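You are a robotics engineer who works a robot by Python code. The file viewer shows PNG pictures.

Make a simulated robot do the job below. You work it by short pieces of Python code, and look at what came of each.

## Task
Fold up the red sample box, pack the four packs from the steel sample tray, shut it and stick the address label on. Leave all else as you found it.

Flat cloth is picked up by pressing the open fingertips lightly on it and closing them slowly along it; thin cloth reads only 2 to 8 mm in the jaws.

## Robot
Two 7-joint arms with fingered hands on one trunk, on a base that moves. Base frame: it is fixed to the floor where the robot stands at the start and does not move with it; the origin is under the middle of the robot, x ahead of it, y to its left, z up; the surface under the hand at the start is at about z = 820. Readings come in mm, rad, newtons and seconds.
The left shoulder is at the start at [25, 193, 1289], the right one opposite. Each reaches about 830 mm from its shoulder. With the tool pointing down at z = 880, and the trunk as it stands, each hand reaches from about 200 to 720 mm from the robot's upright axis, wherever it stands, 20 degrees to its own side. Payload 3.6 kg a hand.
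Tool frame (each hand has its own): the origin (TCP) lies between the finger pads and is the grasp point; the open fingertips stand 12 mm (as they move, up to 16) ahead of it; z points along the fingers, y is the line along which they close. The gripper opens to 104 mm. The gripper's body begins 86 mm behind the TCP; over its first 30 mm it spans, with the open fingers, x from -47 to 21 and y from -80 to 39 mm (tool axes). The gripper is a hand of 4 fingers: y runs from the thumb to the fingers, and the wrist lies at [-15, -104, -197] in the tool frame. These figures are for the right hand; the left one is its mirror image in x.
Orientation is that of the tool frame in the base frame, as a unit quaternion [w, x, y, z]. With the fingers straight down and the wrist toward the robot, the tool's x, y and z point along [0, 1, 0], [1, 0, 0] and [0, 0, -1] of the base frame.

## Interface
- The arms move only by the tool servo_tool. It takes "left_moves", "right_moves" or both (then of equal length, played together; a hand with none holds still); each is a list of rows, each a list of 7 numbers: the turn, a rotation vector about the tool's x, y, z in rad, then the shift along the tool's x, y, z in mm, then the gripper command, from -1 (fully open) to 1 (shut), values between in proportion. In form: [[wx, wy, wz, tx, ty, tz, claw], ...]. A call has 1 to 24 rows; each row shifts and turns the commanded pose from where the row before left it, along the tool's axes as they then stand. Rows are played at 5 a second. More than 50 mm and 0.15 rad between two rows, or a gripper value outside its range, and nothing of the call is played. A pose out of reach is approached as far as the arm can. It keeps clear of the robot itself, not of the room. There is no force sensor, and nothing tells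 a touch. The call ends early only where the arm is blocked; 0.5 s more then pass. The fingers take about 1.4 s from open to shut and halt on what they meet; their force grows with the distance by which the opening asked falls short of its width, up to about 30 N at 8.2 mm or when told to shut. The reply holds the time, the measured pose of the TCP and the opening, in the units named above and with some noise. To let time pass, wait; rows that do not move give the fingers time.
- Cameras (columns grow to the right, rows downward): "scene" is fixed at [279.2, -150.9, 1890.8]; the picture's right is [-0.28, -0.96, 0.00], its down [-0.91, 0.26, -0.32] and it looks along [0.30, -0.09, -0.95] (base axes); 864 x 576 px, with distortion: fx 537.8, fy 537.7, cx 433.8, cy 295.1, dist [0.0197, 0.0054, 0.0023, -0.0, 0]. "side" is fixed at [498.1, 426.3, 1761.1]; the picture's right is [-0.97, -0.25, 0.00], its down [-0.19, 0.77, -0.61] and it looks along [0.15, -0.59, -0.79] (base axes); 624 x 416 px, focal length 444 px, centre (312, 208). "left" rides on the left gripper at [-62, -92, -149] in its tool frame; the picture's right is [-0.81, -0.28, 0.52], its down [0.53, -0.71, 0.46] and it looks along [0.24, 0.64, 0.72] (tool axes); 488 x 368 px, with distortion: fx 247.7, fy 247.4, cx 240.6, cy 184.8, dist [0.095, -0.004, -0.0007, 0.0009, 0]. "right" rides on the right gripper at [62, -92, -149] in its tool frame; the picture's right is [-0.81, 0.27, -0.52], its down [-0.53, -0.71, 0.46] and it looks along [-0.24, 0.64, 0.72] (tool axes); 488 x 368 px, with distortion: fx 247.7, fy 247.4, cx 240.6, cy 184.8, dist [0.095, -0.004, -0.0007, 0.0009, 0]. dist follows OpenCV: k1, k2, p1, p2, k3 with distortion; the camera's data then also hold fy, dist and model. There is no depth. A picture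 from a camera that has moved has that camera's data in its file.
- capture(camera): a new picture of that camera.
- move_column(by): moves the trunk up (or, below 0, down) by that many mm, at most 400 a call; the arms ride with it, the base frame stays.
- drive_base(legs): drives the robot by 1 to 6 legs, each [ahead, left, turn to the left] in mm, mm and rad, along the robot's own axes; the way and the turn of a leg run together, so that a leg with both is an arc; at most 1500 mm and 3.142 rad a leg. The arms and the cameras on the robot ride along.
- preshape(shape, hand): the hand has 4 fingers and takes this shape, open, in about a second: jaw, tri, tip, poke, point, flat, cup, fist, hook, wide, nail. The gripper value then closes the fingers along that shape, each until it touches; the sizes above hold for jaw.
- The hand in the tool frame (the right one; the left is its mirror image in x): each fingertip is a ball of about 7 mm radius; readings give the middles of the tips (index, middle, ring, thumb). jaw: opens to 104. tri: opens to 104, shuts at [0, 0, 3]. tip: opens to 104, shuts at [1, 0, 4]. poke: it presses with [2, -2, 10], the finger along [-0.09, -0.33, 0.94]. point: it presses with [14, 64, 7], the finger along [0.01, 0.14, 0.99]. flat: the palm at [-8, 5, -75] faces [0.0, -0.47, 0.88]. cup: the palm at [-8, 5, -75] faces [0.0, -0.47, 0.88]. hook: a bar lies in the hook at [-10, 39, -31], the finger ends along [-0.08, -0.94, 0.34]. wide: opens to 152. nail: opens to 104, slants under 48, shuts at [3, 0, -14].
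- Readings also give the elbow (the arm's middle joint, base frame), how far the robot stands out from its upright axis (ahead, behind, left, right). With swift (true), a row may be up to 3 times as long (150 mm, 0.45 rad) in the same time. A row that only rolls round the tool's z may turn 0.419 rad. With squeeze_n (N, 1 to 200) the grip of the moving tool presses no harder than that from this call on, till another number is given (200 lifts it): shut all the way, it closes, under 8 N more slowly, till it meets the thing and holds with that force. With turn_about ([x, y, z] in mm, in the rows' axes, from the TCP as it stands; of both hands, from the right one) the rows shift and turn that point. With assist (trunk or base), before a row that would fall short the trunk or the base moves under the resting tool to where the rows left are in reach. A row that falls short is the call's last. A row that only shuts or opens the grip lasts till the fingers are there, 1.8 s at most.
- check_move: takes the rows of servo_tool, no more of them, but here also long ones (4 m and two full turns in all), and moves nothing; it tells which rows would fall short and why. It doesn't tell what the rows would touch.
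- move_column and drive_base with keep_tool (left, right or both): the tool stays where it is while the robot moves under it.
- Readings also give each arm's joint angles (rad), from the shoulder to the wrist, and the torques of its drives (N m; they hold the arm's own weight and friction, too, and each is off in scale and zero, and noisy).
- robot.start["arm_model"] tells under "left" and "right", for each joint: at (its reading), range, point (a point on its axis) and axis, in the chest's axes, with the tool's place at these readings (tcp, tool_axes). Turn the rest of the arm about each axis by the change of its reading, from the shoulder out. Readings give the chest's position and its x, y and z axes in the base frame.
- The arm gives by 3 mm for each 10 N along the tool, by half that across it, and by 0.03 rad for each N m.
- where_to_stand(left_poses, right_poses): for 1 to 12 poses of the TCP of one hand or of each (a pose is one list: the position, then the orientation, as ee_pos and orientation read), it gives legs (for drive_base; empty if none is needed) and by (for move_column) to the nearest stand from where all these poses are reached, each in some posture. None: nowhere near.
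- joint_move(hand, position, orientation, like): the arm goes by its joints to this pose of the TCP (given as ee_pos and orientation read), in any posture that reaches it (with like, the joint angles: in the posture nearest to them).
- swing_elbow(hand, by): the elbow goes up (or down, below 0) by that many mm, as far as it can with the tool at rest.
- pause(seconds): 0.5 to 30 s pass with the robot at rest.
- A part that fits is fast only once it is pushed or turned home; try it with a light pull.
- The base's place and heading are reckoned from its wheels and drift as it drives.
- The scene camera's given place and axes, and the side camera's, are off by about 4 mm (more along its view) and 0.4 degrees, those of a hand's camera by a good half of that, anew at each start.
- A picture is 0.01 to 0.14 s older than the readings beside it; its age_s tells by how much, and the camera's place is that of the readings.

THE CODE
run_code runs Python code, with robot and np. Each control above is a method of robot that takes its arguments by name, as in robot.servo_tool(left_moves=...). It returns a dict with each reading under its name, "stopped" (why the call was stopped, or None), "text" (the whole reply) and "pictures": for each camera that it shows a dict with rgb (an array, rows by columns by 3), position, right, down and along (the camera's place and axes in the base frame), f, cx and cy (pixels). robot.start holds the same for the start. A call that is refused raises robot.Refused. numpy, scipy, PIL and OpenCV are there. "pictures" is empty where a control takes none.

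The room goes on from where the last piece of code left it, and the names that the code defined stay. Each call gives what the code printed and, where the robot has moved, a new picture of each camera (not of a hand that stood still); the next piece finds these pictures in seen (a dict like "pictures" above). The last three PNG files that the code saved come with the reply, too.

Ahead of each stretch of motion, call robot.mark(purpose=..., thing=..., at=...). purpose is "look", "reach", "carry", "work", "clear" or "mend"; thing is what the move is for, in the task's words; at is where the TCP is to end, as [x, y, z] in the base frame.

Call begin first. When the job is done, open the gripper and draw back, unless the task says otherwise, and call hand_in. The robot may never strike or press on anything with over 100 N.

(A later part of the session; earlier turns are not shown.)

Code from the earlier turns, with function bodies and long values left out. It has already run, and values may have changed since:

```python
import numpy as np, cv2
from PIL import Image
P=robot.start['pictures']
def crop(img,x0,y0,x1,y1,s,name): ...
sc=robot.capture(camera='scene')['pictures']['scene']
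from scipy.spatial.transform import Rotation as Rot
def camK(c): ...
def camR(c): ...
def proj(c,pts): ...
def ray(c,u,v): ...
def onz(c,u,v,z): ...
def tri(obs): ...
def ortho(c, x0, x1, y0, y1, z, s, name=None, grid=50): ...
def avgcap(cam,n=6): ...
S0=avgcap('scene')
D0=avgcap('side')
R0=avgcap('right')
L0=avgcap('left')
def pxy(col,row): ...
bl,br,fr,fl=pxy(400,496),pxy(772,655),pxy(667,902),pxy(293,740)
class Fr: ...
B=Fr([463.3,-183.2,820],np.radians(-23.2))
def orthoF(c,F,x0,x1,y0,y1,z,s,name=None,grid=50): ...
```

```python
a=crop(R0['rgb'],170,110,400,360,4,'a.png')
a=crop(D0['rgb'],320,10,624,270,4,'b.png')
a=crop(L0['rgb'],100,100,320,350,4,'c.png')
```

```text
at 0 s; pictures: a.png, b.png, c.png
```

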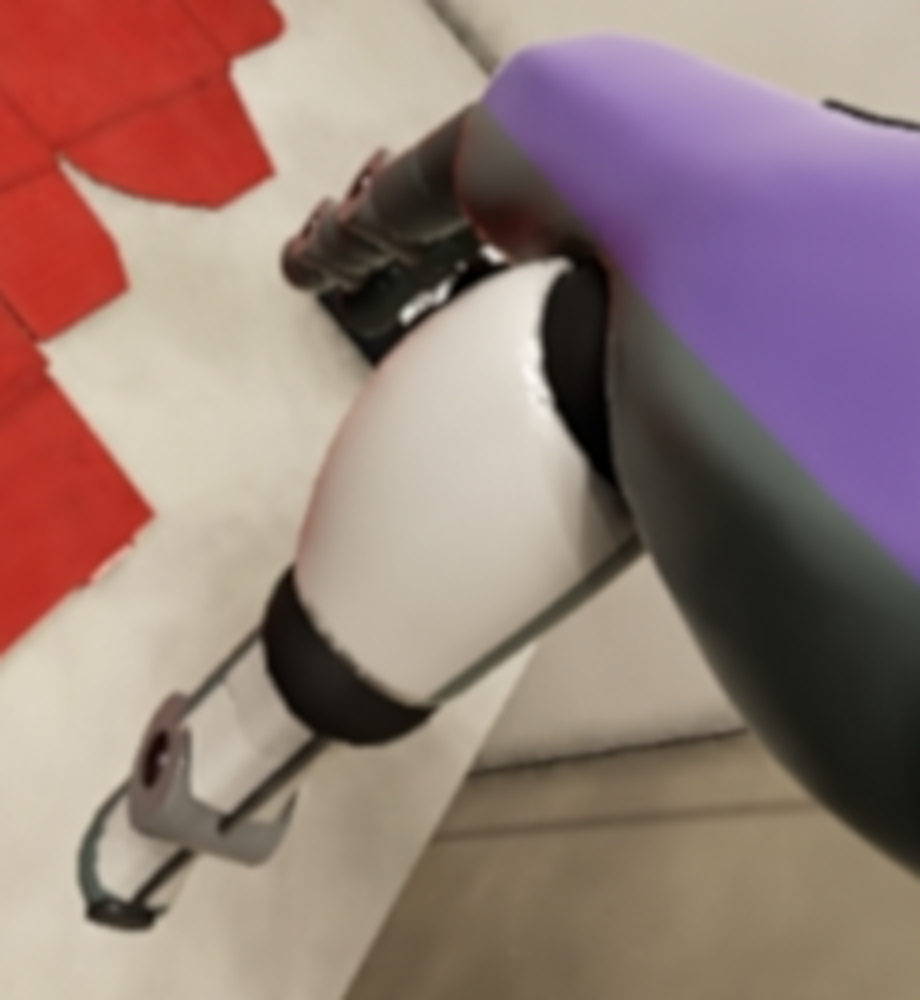

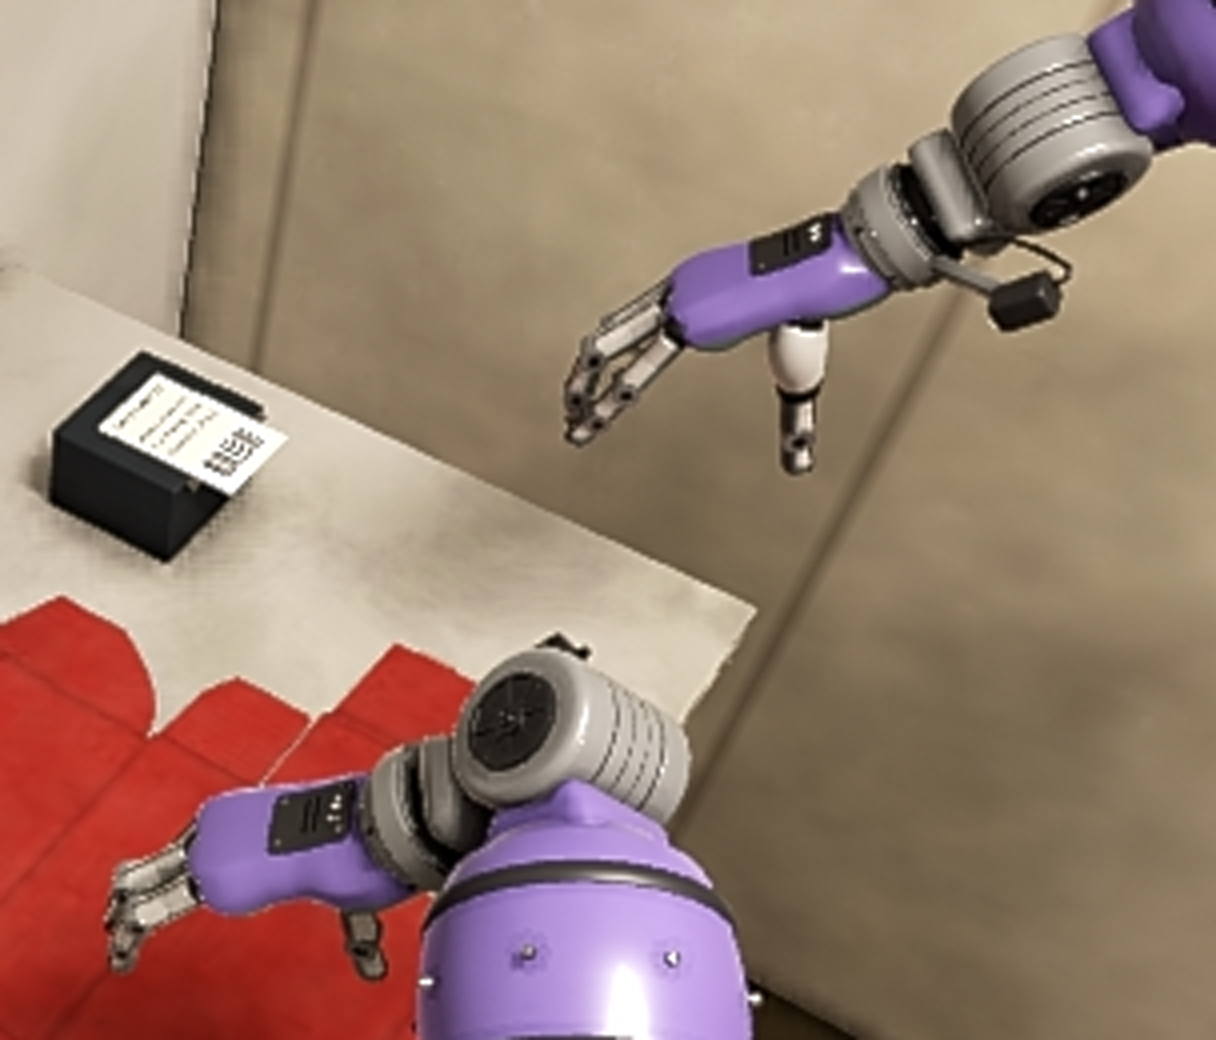

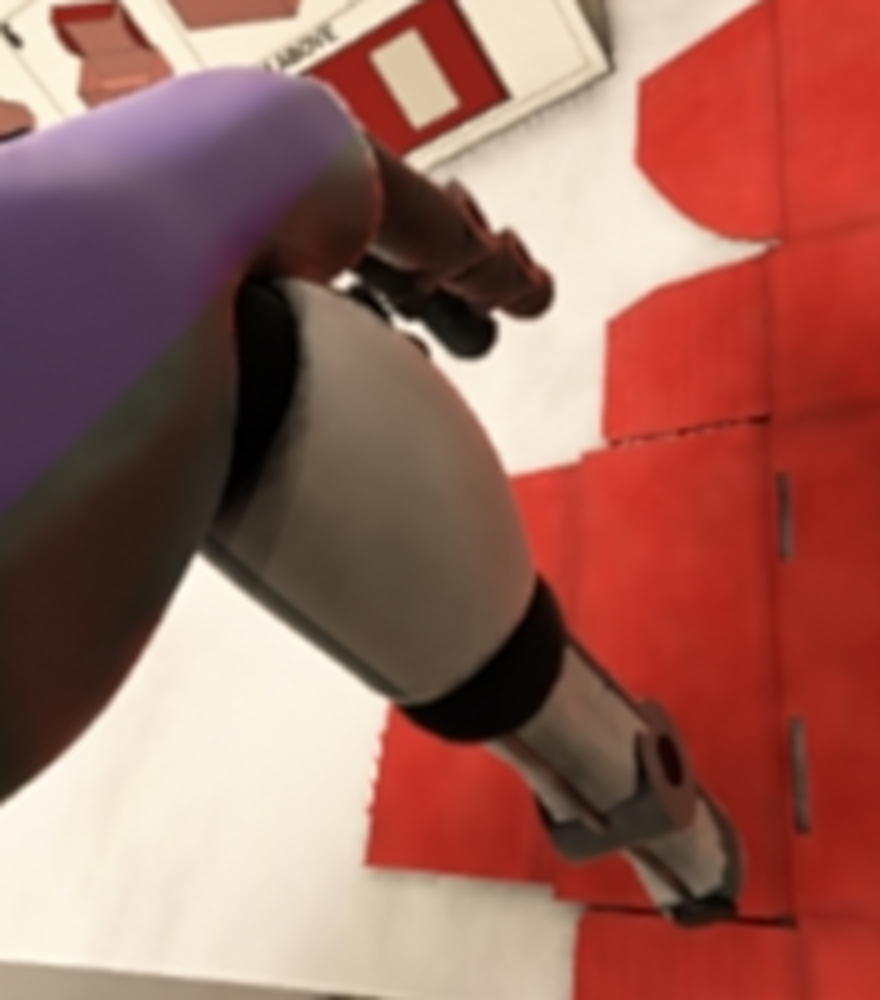

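```python
def q2R(q): return Rot.from_quat([q[1],q[2],q[3],q[0]]).as_matrix()
def R2q(R):
    q=Rot.from_matrix(R).as_quat(); return [q[3],q[0],q[1],q[2]]
def plane(c,o,e1,e2,a0,a1,b0,b1,s,name=None,grid=20):
    # e1 right, e2 down
    a=a0+np.arange(int((a1-a0)*s))/s; b=b0+np.arange(int((b1-b0)*s))/s
    A,Bb=np.meshgrid(a,b)
    pts=np.asarray(o)+A.ravel()[:,None]*np.asarray(e1)+Bb.ravel()[:,None]*np.asarray(e2)
    uv=proj(c,pts).reshape(A.shape+(2,)).astype(np.float32)
    im=cv2.remap(c['rgb'],uv[...,0],uv[...,1],cv2.INTER_CUBIC)
    if grid:
        for x in np.arange(np.ceil(b0/grid)*grid,b1,grid):
            r=int((x-b0)*s); cv2.putText(im,str(int(x)),(2,r+4),0,0.4,(0,0,255),1)
            for y in np.arange(np.ceil(a0/grid)*grid,a1,grid):
                cv2.drawMarker(im,(int((y-a0)*s),r),(0,255,255),cv2.MARKER_CROSS,5,1)
        for y in np.arange(np.ceil(a0/grid)*grid,a1,grid):
            r=int((y-a0)*s); cv2.putText(im,str(int(y)),(r-14,12),0,0.4,(0,0,255),1)
    if name: Image.fromarray(im).save(name)
    return im
st=robot.start
Rr=q2R(st['right_orientation']); pr=np.array(st['right_ee_pos'])
plane(D0,pr+Rr[:,0]*3,Rr[:,1],Rr[:,2],-220,100,-300,40,3,'a.png')
for h in ['left','right']:
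    m=st['arm_model'][h]; T=np.array(m['tool_axes']); 
    print(h,[np.round(T@(np.array(p)-m['tcp']),1) for p in m['point']], np.round(T@np.array(m['axis'][6]),3))
    R_=q2R(st[h+'_orientation']); tips=np.array(st[h+'_fingertips'])@R_.T+st[h+'_ee_pos']
    print(proj(S0,tips),proj(D0,tips))
def mark(c,pts,box,s,name=None,lines=None,col=(0,255,0)):
    x0,y0,x1,y1=box
    im=cv2.resize(c['rgb'][y0:y1,x0:x1],None,fx=s,fy=s,interpolation=cv2.INTER_CUBIC)
    f=lambda P:[tuple(np.round((p+0.5-[x0,y0])*s-0.5).astype(int).tolist()) for p in proj(c,P)]
    if pts is not None and len(pts):
        for p in f(pts): cv2.drawMarker(im,p,col,cv2.MARKER_CROSS,9,1)
    for L in lines or []:
        q=f(L)
        for a,b in zip(q[:-1],q[1:]): cv2.line(im,a,b,col,1,cv2.LINE_AA)
    if name: Image.fromarray(im).save(name)
    return im
tips=np.vstack([np.array(st[h+'_fingertips'])@q2R(st[h+'_orientation']).T+st[h+'_ee_pos'] for h in ['left','right']])
mark(S0,tips,(560,330,720,530),5,'b.png'); mark(D0,tips,(330,60,550,270),5,'c.png');
```

```text
left [array([ 203.6, -453.1, -278. ]), array([ 271.6, -453.1, -278. ]), array([ 287. , -368.9, -240. ]), array([ 294.8, -165.7, -155.4]), array([ 206. , -127.8, -161.1]), array([  15. , -104.4, -197.3]), array([  15. ,  -71.3, -153.3])] [ 0.    -0.602 -0.799]
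[[354.0530459  332.27996403]
 [343.95348723 334.60163921]
 [334.08149428 336.05326378]
 [367.34502852 400.6287622 ]] [[355.53178964 238.97179822]
 [353.33598374 246.09447828]
 [351.30911363 251.70736704]
 [413.09767186 253.10840203]]
right [array([ 297.4, -266.4, -203.9]), array([ 229.4, -266.4, -203.8]), array([ 160.2, -289.3, -262.7]), array([ -17.1, -320.8, -389.6]), array([ -34.6, -244.9, -332.3]), array([ -15. , -104.5, -197.2]), array([ -15. ,  -71.3, -153.3])] [0.    0.602 0.799]
[[590.47031243 375.73711058]
 [600.35393189 373.16656386]
 [612.25018345 369.22098576]
 [624.89891727 453.24460786]] [[465.51834259 120.00384919]
 [465.74104173 116.0093389 ]
 [466.43390807 109.60123587]
 [519.05320511 126.62263506]]
at 0 s; pictures: a.png, b.png, c.png
```

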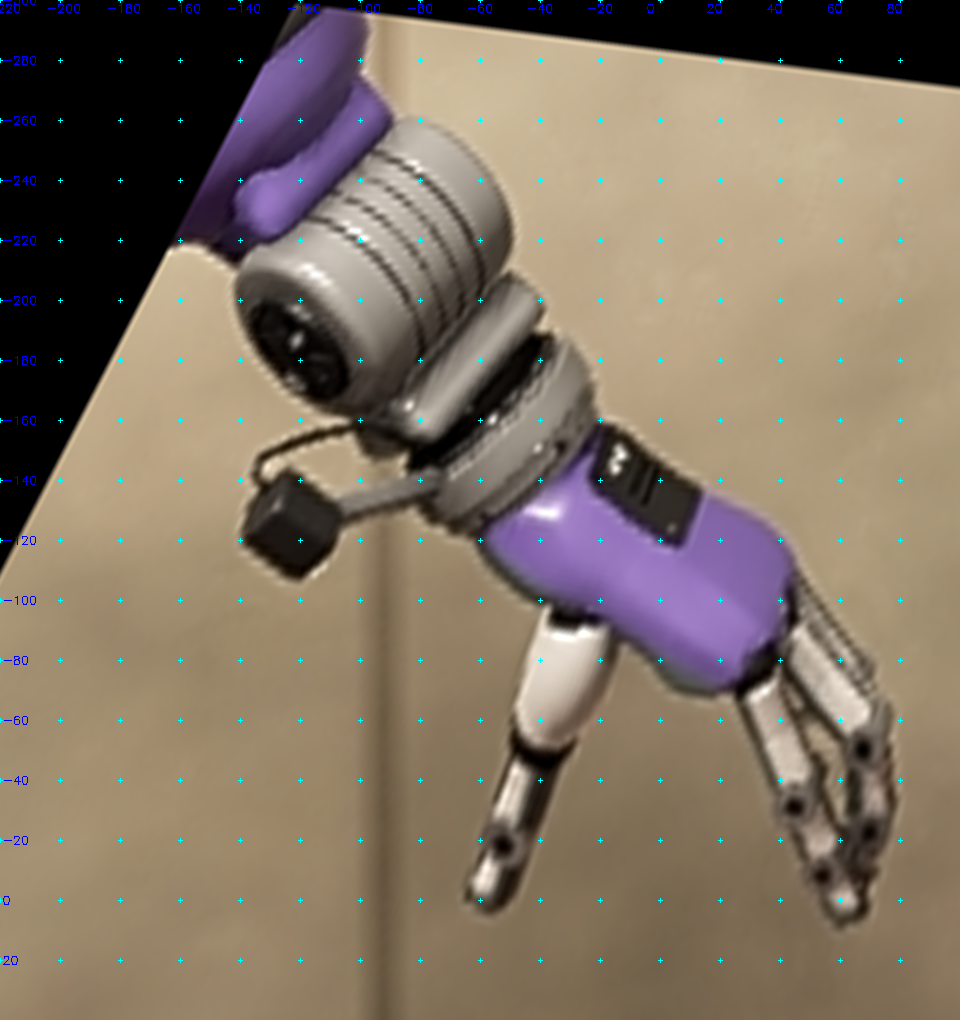

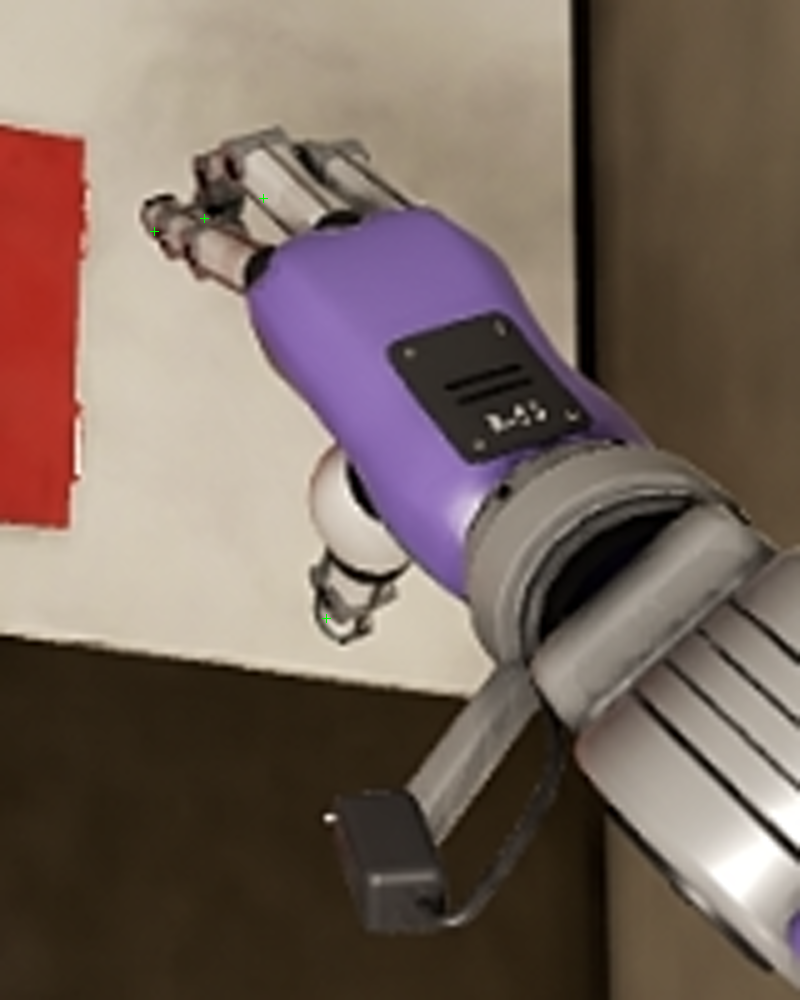

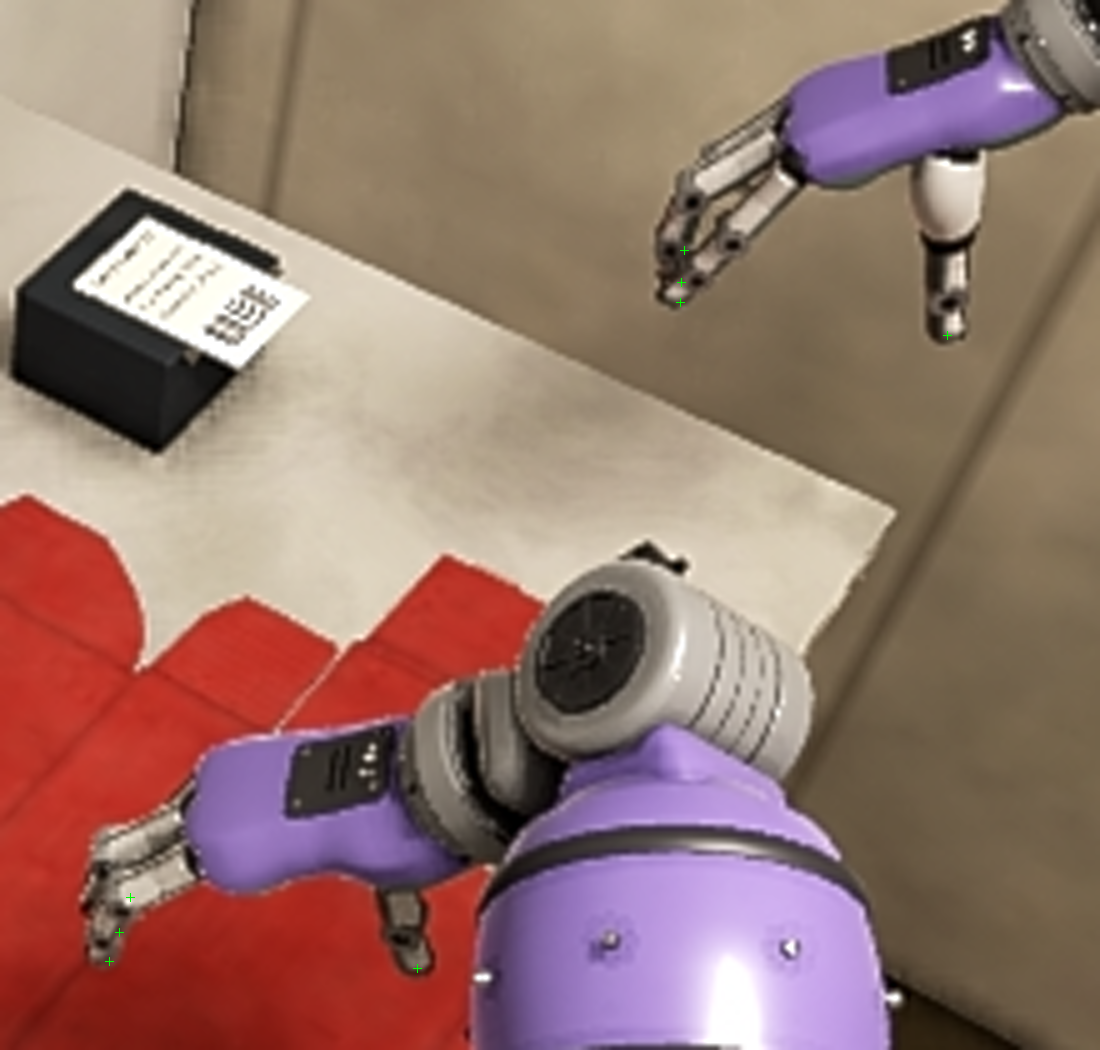

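```python
ST=robot.start
CMD={}; GR={'left':-1.0,'right':-1.0}
def meas(h,r=None):
    r=r or ST
    return np.array(r[h+'_ee_pos'],float), q2R(r[h+'_orientation'])
def sync(hs=('left','right')):
    for h in hs: CMD[h]=meas(h)
def tipsW(h,r=None):
    r=r or ST
    p,R=meas(h,r); return np.array(r[h+'_fingertips'])@R.T+p
LOG=[]
def upd(r):
    global ST
    ST=r; LOG.append({k:v for k,v in r.items() if k!='pictures'})
    if r.get('stopped'): print('STOPPED:',r['stopped'])
    return r
def rep(hs=('left','right'),F=None):
    F=F or B
    for h in hs:
        p,R=meas(h); pc,Rc=CMD[h]
        print(h,'tcp',F.l(p).round(1),'err',((p-pc)@F.R).round(1),'rot',np.degrees(Rot.from_matrix(R@Rc.T).as_rotvec()@F.R).round(1),'open',ST[h+'_opening'],ST[h+'_shape'])
        print('   tips',F.l(tipsW(h)).round(1).tolist(),'tool',ST[h+'_fingertips'])
        print('   q',ST[h+'_joint angles'],'tau',ST[h+'_joint torques'],'elb',F.l(ST[h+'_elbow']).round(0))
    print('t',ST['time'],'base',ST['robot x, y, heading'],'chest',ST['chest position'],ST['chest axes'][0])
RD=np.array([[0,1,0],[1,0,0],[0,0,-1.]]).T
def ori(yaw=0,pitch=0,roll=0,F=None):
    # yaw: heading of tool y (deg, in box frame); pitch: fingers swing toward heading; roll about heading axis
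    F=F or B
    return F.R@Rot.from_euler('ZXY',[yaw,roll,-pitch],degrees=True).as_matrix()@RD
robot.mark(purpose='reach',thing='red sample box',at=[410,-260,1010])
r=upd(robot.drive_base(legs=[[0,0,-0.407]]))
print(r['text']); sync(); rep()
```

```text
time: 1.7
left_ee_pos: [406.3, -266.1, 1011.2]
left_orientation: [0.0, 0.837, 0.547, 0.0]
left_opening: 103.6
left_shape: jaw
left_fingertips: [[-5.8, 57.9, 2.7], [11.6, 59.0, 3.7], [27.8, 60.2, 0.4], [-0.2, -59.5, 2.0]]
left_joint angles: [1.375, 0.164, -1.351, 1.698, 0.525, -1.648, 1.363]
left_joint torques: [15.15, -1.68, 6.57, 3.94, -0.56, 0.16, 0.09]
left_elbow: [373.3, 70.4, 1166.8]
right_ee_pos: [97.1, -502.8, 1084.5]
right_orientation: [-0.001, 0.837, 0.547, 0.0]
right_opening: 103.2
right_shape: jaw
right_fingertips: [[5.5, 58.5, 2.9], [-10.8, 58.2, 4.6], [-28.7, 58.5, 0.3], [-0.4, -59.1, 1.9]]
right_joint angles: [0.6, 2.311, -0.962, 2.323, 1.41, -0.187, 0.565]
right_joint torques: [2.73, 11.46, 4.71, -1.34, 0.17, 0.51, -0.02]
right_elbow: [-203.8, -391.5, 1474.6]
trunk travel left (down, up): [-510.0, 26.0]
robot x, y, heading: [0.3, -2.6, -0.408]
stands out: [555.0, 260.0, 273.0, 536.0]
chest position: [6.1, -2.5, 1293.8]
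chest axes: [[0.8917, -0.3916, -0.2269], [0.4021, 0.9156, -0.0001], [0.2077, -0.0912, 0.9739]]
left tcp [-19.7 -98.7 191.2] err [0. 0. 0.] rot [0. 0. 0.] open 103.6 jaw
   tips [[38.1, -104.9, 188.5], [39.4, -87.5, 187.5], [40.7, -71.3, 190.8], [-79.2, -98.4, 189.2]] tool [[-5.8, 57.9, 2.7], [11.6, 59.0, 3.7], [27.8, 60.2, 0.4], [-0.2, -59.5, 2.0]]
   q [1.375, 0.164, -1.351, 1.698, 0.525, -1.648, 1.363] tau [15.15, -1.68, 6.57, 3.94, -0.56, 0.16, 0.09] elb [-183.  198.  347.]
right tcp [-210.7 -438.   264.5] err [0. 0. 0.] rot [0. 0. 0.] open 103.2 jaw
   tips [[-152.1, -433.0, 261.5], [-152.6, -449.3, 259.8], [-152.4, -467.2, 264.1], [-269.8, -437.9, 262.7]] tool [[5.5, 58.5, 2.9], [-10.8, 58.2, 4.6], [-28.7, 58.5, 0.3], [-0.4, -59.1, 1.9]]
   q [0.6, 2.311, -0.962, 2.323, 1.41, -0.187, 0.565] tau [2.73, 11.46, 4.71, -1.34, 0.17, 0.51, -0.02] elb [-531. -454.  655.]
t 1.7 base [0.3, -2.6, -0.408] chest [6.1, -2.5, 1293.8] [0.8917, -0.3916, -0.2269]
at 2 s; pictures: scene, right, left, side
```

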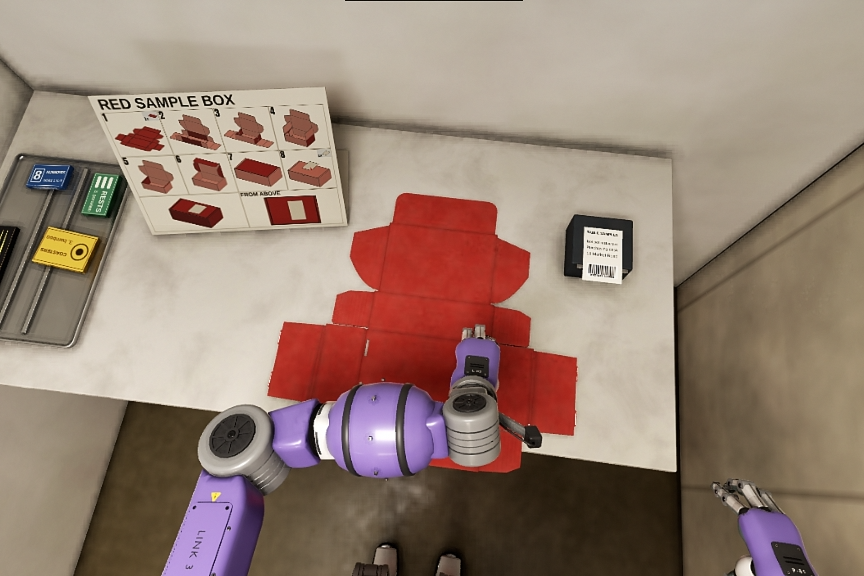

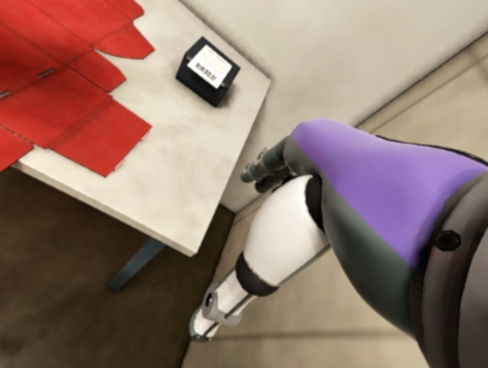

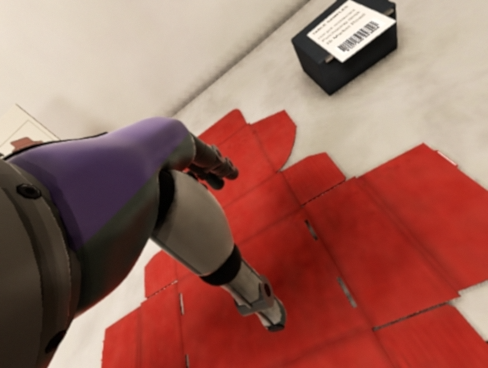

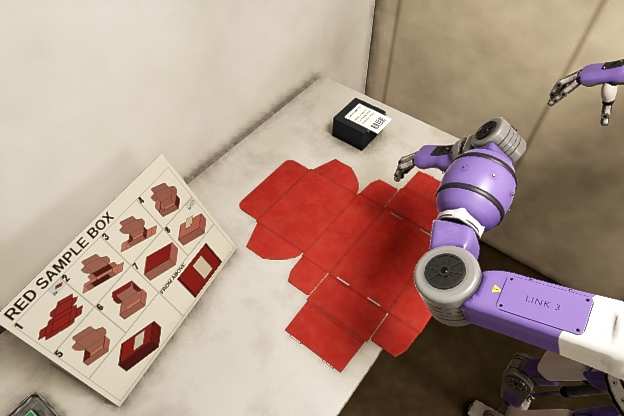

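```python
from scipy.optimize import least_squares
from scipy.ndimage import map_coordinates, gaussian_filter
S1=avgcap('scene'); D1=avgcap('side'); R1=avgcap('right'); L1=avgcap('left')
def redness(rgb):
    f=rgb.astype(float); return (f[...,0]-f[...,1])/(f[...,0]+f[...,1]+20)
half=[(404,0),(404,95),(388,113),(330,113),(319,120),(294,192),(237,192),(200,168),(180,150),(171,133),(165,128),(160,178),(148,204),(88,204),(79,222),(76,301.5),(-76,301.5),(-79,222),(-88,204),(-148,204),(-160,178),(-165.5,126),(-165.5,15)]
segs=[(0,1),(2,3),(4,5),(5,6),(6,7),(10,11),(11,12),(12,13),(14,15),(15,16),(16,17),(18,19),(19,20),(20,21),(21,22)]
B0=Fr(B.w([1,0.5,0]),B.a)
EP=[];EN=[]
for sgn in (1,-1):
    for i,j in segs:
        a=np.array(half[i],float)*[1,sgn]; b=np.array(half[j],float)*[1,sgn]; L=np.linalg.norm(b-a); t=(b-a)/L
        n=np.array([t[1],-t[0]])*sgn
        for s in np.arange(6,L-5,6):
            p=a+t*s
            if i==15 and 22<abs(p[0])<66: continue
            EP.append([*p,0]); EN.append([*n,0])
EP=np.array(EP); EN=np.array(EN)
def findedges(c,P,N,rng=14):
    g=c['rgb'].astype(float); ch=g[...,1]; rd=redness(c['rgb'])
    ss=np.arange(-rng,rng+.01,0.5); out=[];ok=[]
    H,W=rd.shape
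    for p,n in zip(P,N):
        uv=proj(c,p+ss[:,None]*n)
        if (camR(c)[2]@(p-c['position']))<50 or uv.min()<2 or uv[:,0].max()>W-3 or uv[:,1].max()>H-3: out.append([0,0]); ok.append(False); continue
        r=map_coordinates(rd,uv[:,::-1].T,order=1); gg=map_coordinates(ch,uv[:,::-1].T,order=1); bb=map_coordinates(g[...,2],uv[:,::-1].T,order=1)
        good=r[:4].min()>0.35 and r[-4:].max()<0.17 and bb[-2]<gg[-2]+8 and np.ptp(gg[-5:])<25
        sig=gg if gg[-3:].mean()>130 else -map_coordinates(g[...,0],uv[:,::-1].T,order=1)
        th=(sig[:4].mean()+sig[-4:].mean())/2
        k=np.where((sig[:-1]<th)&(sig[1:]>=th))[0]
        if not good or len(k)!=1 or sig[-4:].mean()-sig[:4].mean()<50: out.append([0,0]); ok.append(False); continue
        k=k[0]; f=(th-sig[k])/(sig[k+1]-sig[k]); out.append(uv[k]*(1-f)+uv[k+1]*f); ok.append(True)
    return np.array(out),np.array(ok)
def adj(c,x):
    c=dict(c); R=camR(c); c['position']=np.array(c['position'])+R.T@x[:3]
    R2=Rot.from_rotvec(x[3:6]).as_matrix()@R; c['right'],c['down'],c['along']=R2; return c
def rays(c,uv):
    K,d=camK(c); p=cv2.undistortPoints(np.asarray(uv,float).reshape(-1,1,2),K,d)[:,0]
    return np.c_[p,np.ones(len(p))]@camR(c)
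def onzs(c,uv,z):
    r=rays(c,uv); o=c['position']; return o+r*((z-o[2])/r[:,2])[:,None]
views=[('scene',S0),('scene',S1),('side',D0),('side',D1),('right',R0),('right',R1),('left',L0),('left',L1)]
OBS=[]
for k,(n,c) in enumerate(views):
    uv,ok=findedges(c,B0.w(EP),EN@B0.R.T); OBS.append((n,c,uv,ok))
    d=((B0.l(onzs(c,uv[ok],820))-EP[ok])*EN[ok]).sum(1); print(n,ok.sum(),d.mean().round(2),d.std().round(2))
segid=np.cumsum(np.r_[0,np.abs(np.diff(EN,axis=0)).sum(1)>1e-6]); ns=segid.max()+1
names=['scene','side','right','left']
def res(x):
    F=Fr([x[0],x[1],x[2]],x[3]); out=[]
    for k,(n,c,uv,ok) in enumerate(OBS):
        i=names.index(n); cc=adj(c,x[4+6*i:10+6*i])
        Pw=onzs(cc,uv[ok],x[2])
        if k in (4,6): Pw=Pw@Rot.from_euler('z',x[30]).as_matrix().T+[x[28],x[29],0]
        out.append((((F.l(Pw)-EP[ok])*EN[ok]).sum(1)-x[35+segid[ok]]-x[31+i])/1.5)
    for i in range(4):
        s=1 if i<2 else 0.6
        out.append(x[4+6*i:10+6*i]/(s*np.array([2.5,2.5,4,.0045,.0045,.0045])))
    out.append(x[28:31]/[2,2,0.005]); out.append(x[31:35]/0.7); out.append(x[35:]/1.5); out.append([(x[2]-822)/5])
    return np.concatenate(out)
x0=np.r_[B0.o,B0.a,np.zeros(31+ns)]
sol=least_squares(res,x0,loss='soft_l1',x_scale='jac'); x=sol.x
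cov=np.linalg.inv(sol.jac.T@sol.jac)
np.set_printoptions(suppress=True,precision=3,linewidth=160)
print(x[:3],np.degrees(x[3]),np.sqrt(np.diag(cov))[:4]); print(x[4:28].reshape(4,6)); print(x[28:35]); print(x[35:]); print(res(x)[:-80].std())
```

```text
scene 232 0.49 0.86
scene 208 0.48 0.92
side 208 0.44 0.9
side 205 0.35 0.84
right 131 -2.2 6.75
right 88 -2.87 4.88
left 110 3.99 4.47
left 108 -0.97 2.18
[ 464.276 -176.307  819.93 ] -23.522801525284525 [1.78  1.692 1.783 0.003]
[[ 0.431  0.93   0.563  0.001  0.005 -0.005]
 [-1.57   0.029 -2.303  0.003 -0.001 -0.004]
 [ 0.807 -1.904 -0.61  -0.002 -0.001  0.002]
 [ 1.277  2.296 -0.879  0.003  0.004 -0.003]]
[-0.782 -2.584 -0.003  0.107  0.003  0.405 -0.416]
[ 0.045  0.188  0.234  0.199  0.789 -0.113  0.119 -0.266  0.596 -0.377  0.02  -0.5    0.369 -0.598  0.267 -0.182  0.12   0.01   0.079  1.244 -0.424  0.047
 -0.203  0.165 -0.44   0.463 -0.044 -0.463 -0.593 -0.007]
0.5844542239882687
at 2 s; pictures: none, as the robot has not moved
```

```python
CAL={n:x[4+6*i:10+6*i].copy() for i,n in enumerate(names)}
B=Fr([x[0],x[1],820.0],x[3])
def cap(n,k=1):
    c=avgcap(n,k) if k>1 else robot.capture(camera=n)['pictures'][n]
    return adj(c,CAL[n])
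AM=robot.start['arm_model']
def chestT(r=None):
    r=r or ST; return np.array(r['chest position']),np.array(r['chest axes']).T
def fk(h,q,ch=None):
    m=AM[h]; o,C=ch or chestT()
    R=np.eye(3); t=np.zeros(3); pts=[];ax=[]
    for i in range(7):
        p=np.array(m['point'][i]); a=np.array(m['axis'][i]); a=a/np.linalg.norm(a)
        pts.append(R@p+t); ax.append(R@a)
        Ri=Rot.from_rotvec(a*(q[i]-m['at'][i])).as_matrix()
        t=R@(p-Ri@p)+t; R=R@Ri
    tcp=R@np.array(m['tcp'])+t; Rt=R@np.array(m['tool_axes']).T
    return C@tcp+o, C@Rt, np.array(pts)@C.T+o, np.array(ax)@C.T
def jac(h,q,pt=None,ch=None):
    p,R,pts,ax=fk(h,q,ch); pt=p if pt is None else pt
    return np.vstack([np.cross(ax,pt-pts).T/1000,ax.T])
def g_of(op): return float(np.clip(1-op/52,-1,1))
def interp(h,wps,step=40,astep=0.13,start=None):
    # wps: list of (pos world, R, grip[, step]); returns dense poses
    p,R=start or CMD[h]; g=GR[h]; out=[]
    for w in wps:
        p2,R2,g2=np.asarray(w[0],float),w[1],w[2]; g2=g if g2 is None else g2
        stp=w[3] if len(w)>3 else step
        rv=Rot.from_matrix(R.T@R2).as_rotvec()
        n=max(1,int(np.ceil(max(np.linalg.norm(p2-p)/stp,np.linalg.norm(rv)/astep)-1e-9)))
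        for k in range(1,n+1):
            s=k/n; out.append((p+(p2-p)*s,R@Rot.from_rotvec(rv*s).as_matrix(),g+(g2-g)*s))
        p,R,g=p2,R2,g2
    return out
def smooth(h,wps,n=None,step=42,astep=0.135,start=None,g0=None):
    # flowing path through waypoints, eased at the ends
    from scipy.interpolate import PchipInterpolator as PI
    from scipy.spatial.transform import Slerp
    p,R=start or CMD[h]; Ps=[p];Rs=[R];Gs=[GR[h] if g0 is None else g0];T=[0]
    for w in wps:
        d=max(np.linalg.norm(w[0]-Ps[-1])/step,np.linalg.norm(Rot.from_matrix(Rs[-1].T@w[1]).as_rotvec())/astep,0.05)
        T.append(T[-1]+d); Ps.append(np.asarray(w[0],float)); Rs.append(w[1]); Gs.append(Gs[-1] if w[2] is None else w[2])
    f=PI(T,np.array(Ps)); sl=Slerp(T,Rot.from_matrix(np.array(Rs)))
    N=max(n or 0,int(np.ceil(T[-1]))+1)
    while True:
        w=np.ones(N); 
        if N>2: w[0]=0.6; w[-1]=0.45
        ts=np.minimum(np.cumsum(w)/w.sum()*T[-1],T[-1])
        out=[(f(t),sl(t).as_matrix(),float(np.interp(t,T,Gs))) for t in ts]
        rw=torows(h,out,(p,R))
        if max(np.linalg.norm(r[3:6]) for r in rw)<49 and max(np.linalg.norm(r[:3]) for r in rw)<0.149: return out
        N+=1
def torows(h,poses,start=None):
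    p,R=start or CMD[h]; rows=[]
    for p2,R2,g in poses:
        rows.append([*map(float,Rot.from_matrix(R.T@R2).as_rotvec()),*map(float,R.T@(p2-p)),float(np.clip(g,-1,1))]); p,R=p2,R2
    return rows
def padto(h,poses,n):
    poses=list(poses)
    last=poses[-1] if poses else (*CMD[h],GR[h])
    return poses+[last]*(n-len(poses))
def chk(left=None,right=None):
    kw={}; n=max(len(left or []),len(right or []))
    for h,ps in (('left',left),('right',right)):
        if ps:
            ps=padto(h,ps,n)
            if n>24: ps=[ps[int(round(i))] for i in np.linspace(0,n-1,24)]
            kw[h+'_moves']=torows(h,ps)
    r=robot.check_move(**kw); print(r['text']); return r
def go(left=None,right=None,**kw):
    n=max(len(left or []),len(right or [])); pl={h:padto(h,ps,n) for h,ps in (('left',left),('right',right)) if ps}
    for i in range(0,n,24):
        a={h+'_moves':torows(h,ps[i:i+24]) for h,ps in pl.items()}
        r=upd(robot.servo_tool(**a,**kw))
        for h,ps in pl.items():
            l=ps[i:i+24][-1]; CMD[h]=(l[0].copy(),l[1].copy()); GR[h]=l[2]
        if r.get('stopped') or 'short' in r['text']:
            print(r['text']); sync(list(pl)); return r
    return r
def both(lw,rw,**k):
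    a=smooth('left',lw,**k); b=smooth('right',rw,**k); n=max(len(a),len(b))
    return dict(left=smooth('left',lw,n=n,**k),right=smooth('right',rw,n=n,**k))
def W(*p): return B.w(np.array(p,float))
def mk(purpose,thing,at): robot.mark(purpose=purpose,thing=thing,at=[float(round(v,1)) for v in at])
for h in ('left','right'):
    p,R,pts,ax=fk(h,ST[h+'_joint angles']); print(p-meas(h)[0],pts[3]-ST[h+'_elbow'])
pl=both([(W(25,25,25),ori(-60),-1)],[(W(-215,-50,25),ori(45,30),g_of(40))])
print(len(pl['left']),len(pl['right'])); r=chk(**pl); print(r.keys())
```

```text
[ 0.451  1.499 -0.696] [ 0.302  1.078 -0.531]
[ 1.042 -0.826  0.788] [1.318 0.986 0.389]
13 13
right hand would fall short: row 4, 5, 6 (row 4: joint 4 at its end (1 is at the shoulder); short by 20.0 mm and 0.035 rad; another posture of the arm reaches the last pose; with assist the robot looks for a place from which the rows are in reach)
left fingertips at the last pose, as now bent (base frame): [[498.0, -220.0, 841.0], [515.0, -219.0, 840.0], [532.0, -219.0, 844.0], [491.0, -103.0, 842.0]]
right fingertips at the last pose, as now bent (base frame): [[294.0, -113.0, 871.0], [301.0, -129.0, 871.0], [306.0, -145.0, 875.0], [201.0, -156.0, 814.0]]
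dict_keys(['stopped', 'text', 'right hand would fall short', 'left fingertips at the last pose, as now bent (base frame)', 'right fingertips at the last pose, as now bent (base frame)', 'pictures'])
at 2 s; pictures: scene, side
```

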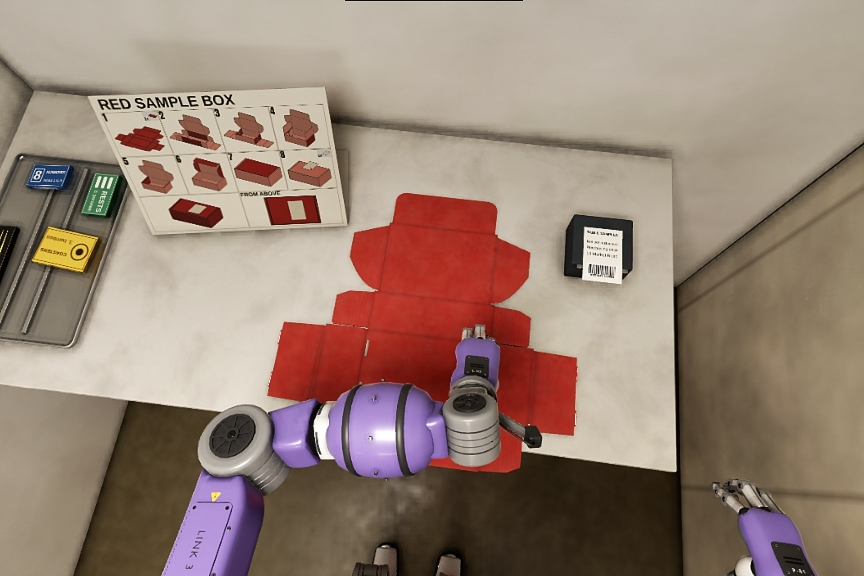

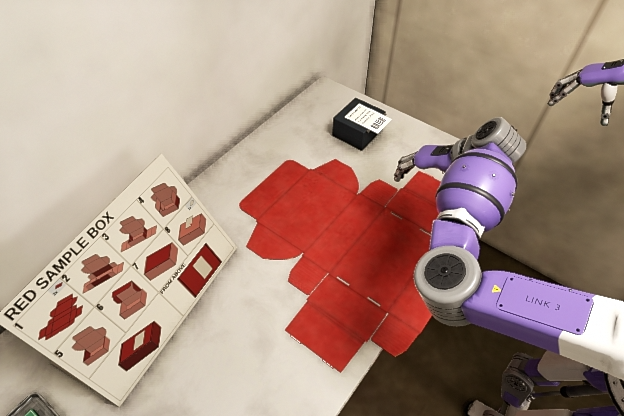

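```python
pl=both([(W(20,25,20),ori(-60),-1)],[(W(-195,-300,100),ori(25,10),None),(W(-205,-50,25),ori(45,30),g_of(40))])
r=chk(**pl)
if 'short' not in r['text']:
    mk('reach','front wall of the red sample box',W(-205,-50,25))
    upd(robot.preshape(shape='nail',hand='right')); print(ST['right_fingertips'],ST['right_opening'])
    r=go(**pl); rep()
```

```text
every row is in reach
left fingertips at the last pose, as now bent (base frame): [[493.0, -218.0, 837.0], [510.0, -217.0, 836.0], [527.0, -216.0, 840.0], [486.0, -101.0, 838.0]]
right fingertips at the last pose, as now bent (base frame): [[303.0, -118.0, 871.0], [311.0, -133.0, 871.0], [315.0, -149.0, 875.0], [211.0, -160.0, 814.0]]
[[1.3, 58.0, 3.7], [-9.3, -3.9, -42.3], [-25.0, -7.0, -51.0], [-0.4, -59.1, 1.9]] 103.3
left tcp [18.9 23.3 20.9] err [-1.1 -1.7  0.9] rot [ 0.  -0.3  0.2] open 103.6 jaw
   tips [[43.0, -29.7, 18.3], [58.6, -21.9, 17.4], [73.2, -14.8, 20.7], [-11.2, 74.6, 18.8]] tool [[-5.8, 57.9, 2.7], [11.6, 59.0, 3.7], [27.8, 60.2, 0.4], [-0.2, -59.5, 2.0]]
   q [1.279, 0.527, -1.552, 1.281, 1.431, -0.592, -0.38] tau [15.39, 1.59, 6.23, 3.57, 0.17, 0.63, 0.06] elb [-221.  299.  324.]
right tcp [-201.7  -51.    25.6] err [ 3.3 -1.   0.6] rot [ 0.2 -0.2  0.1] open 40.1 nail
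   tips [[-191.8, -38.9, 51.0], [-215.6, -76.0, 63.5], [-207.9, -92.9, 69.6], [-224.2, -72.3, 24.9]] tool [[1.6, 26.2, -14.1], [-7.8, -4.7, -46.6], [-25.2, -7.2, -55.2], [0.9, -27.1, -15.0]]
   q [0.998, 0.867, -1.991, 2.066, -1.011, -0.756, 1.871] tau [8.1, 4.43, 3.31, 5.3, -0.55, -0.11, 0.09] elb [-327. -438.  301.]
t 5.9 base [0.3, -2.6, -0.408] chest [5.9, -2.6, 1293.7] [0.8915, -0.3919, -0.2273]
at 6 s; pictures: scene, right, left, side
```

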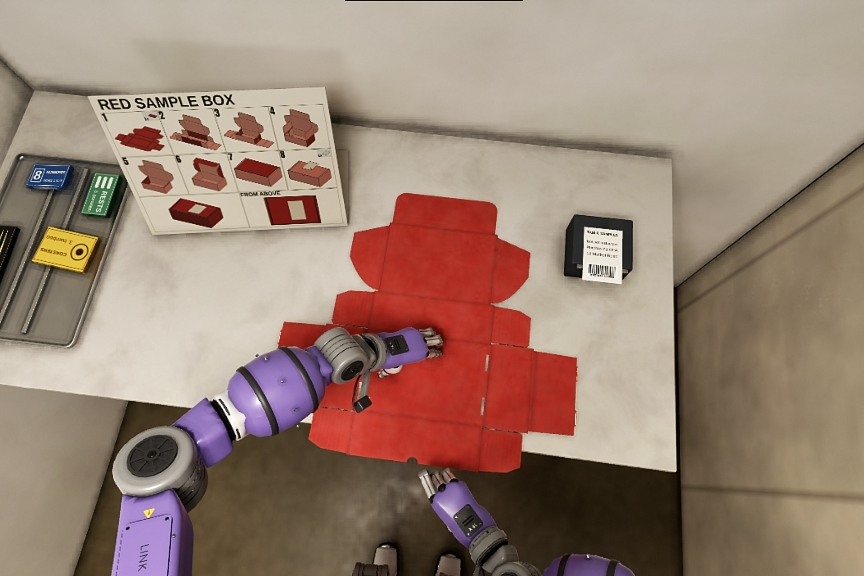

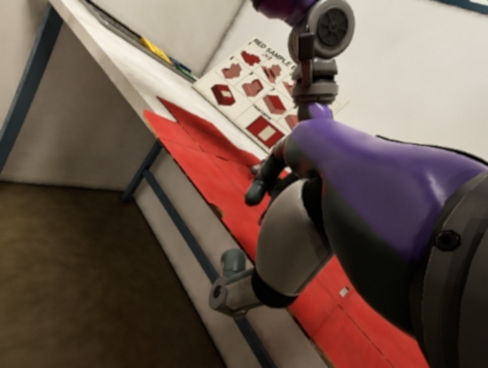

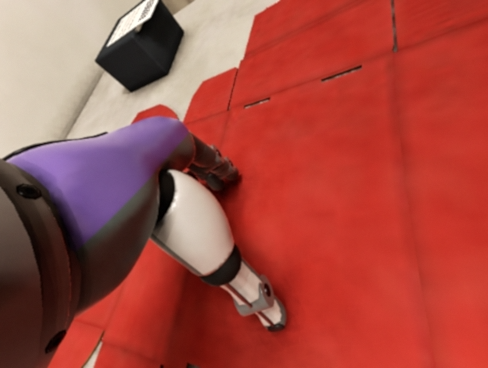

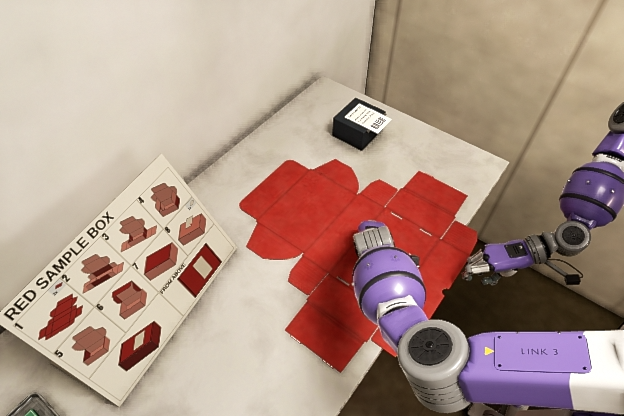

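```python
R2=cap('right',6); D2=cap('side',6); S2=cap('scene',4); L2=cap('left',4)
t=tipsW('right')
mark(R2,t,(190,130,330,330),6,'a.png'); mark(D2,t,(440,210,600,320),7,'b.png')
p,R=meas('right'); plane(R2,p,R[:,1],R[:,2],-80,60,-100,30,7,'c.png',10);
print(robot.check_move(right_moves=[[0,0,0,0,0,0,GR['right']]])['text'])
```

```text
every row is in reach
right fingertips at the last pose, as now bent (base frame): [[271.0, -135.0, 870.0], [235.0, -159.0, 884.0], [235.0, -178.0, 890.0], [228.0, -152.0, 844.0]]
at 6 s; pictures: scene, side, a.png, b.png, c.png
```

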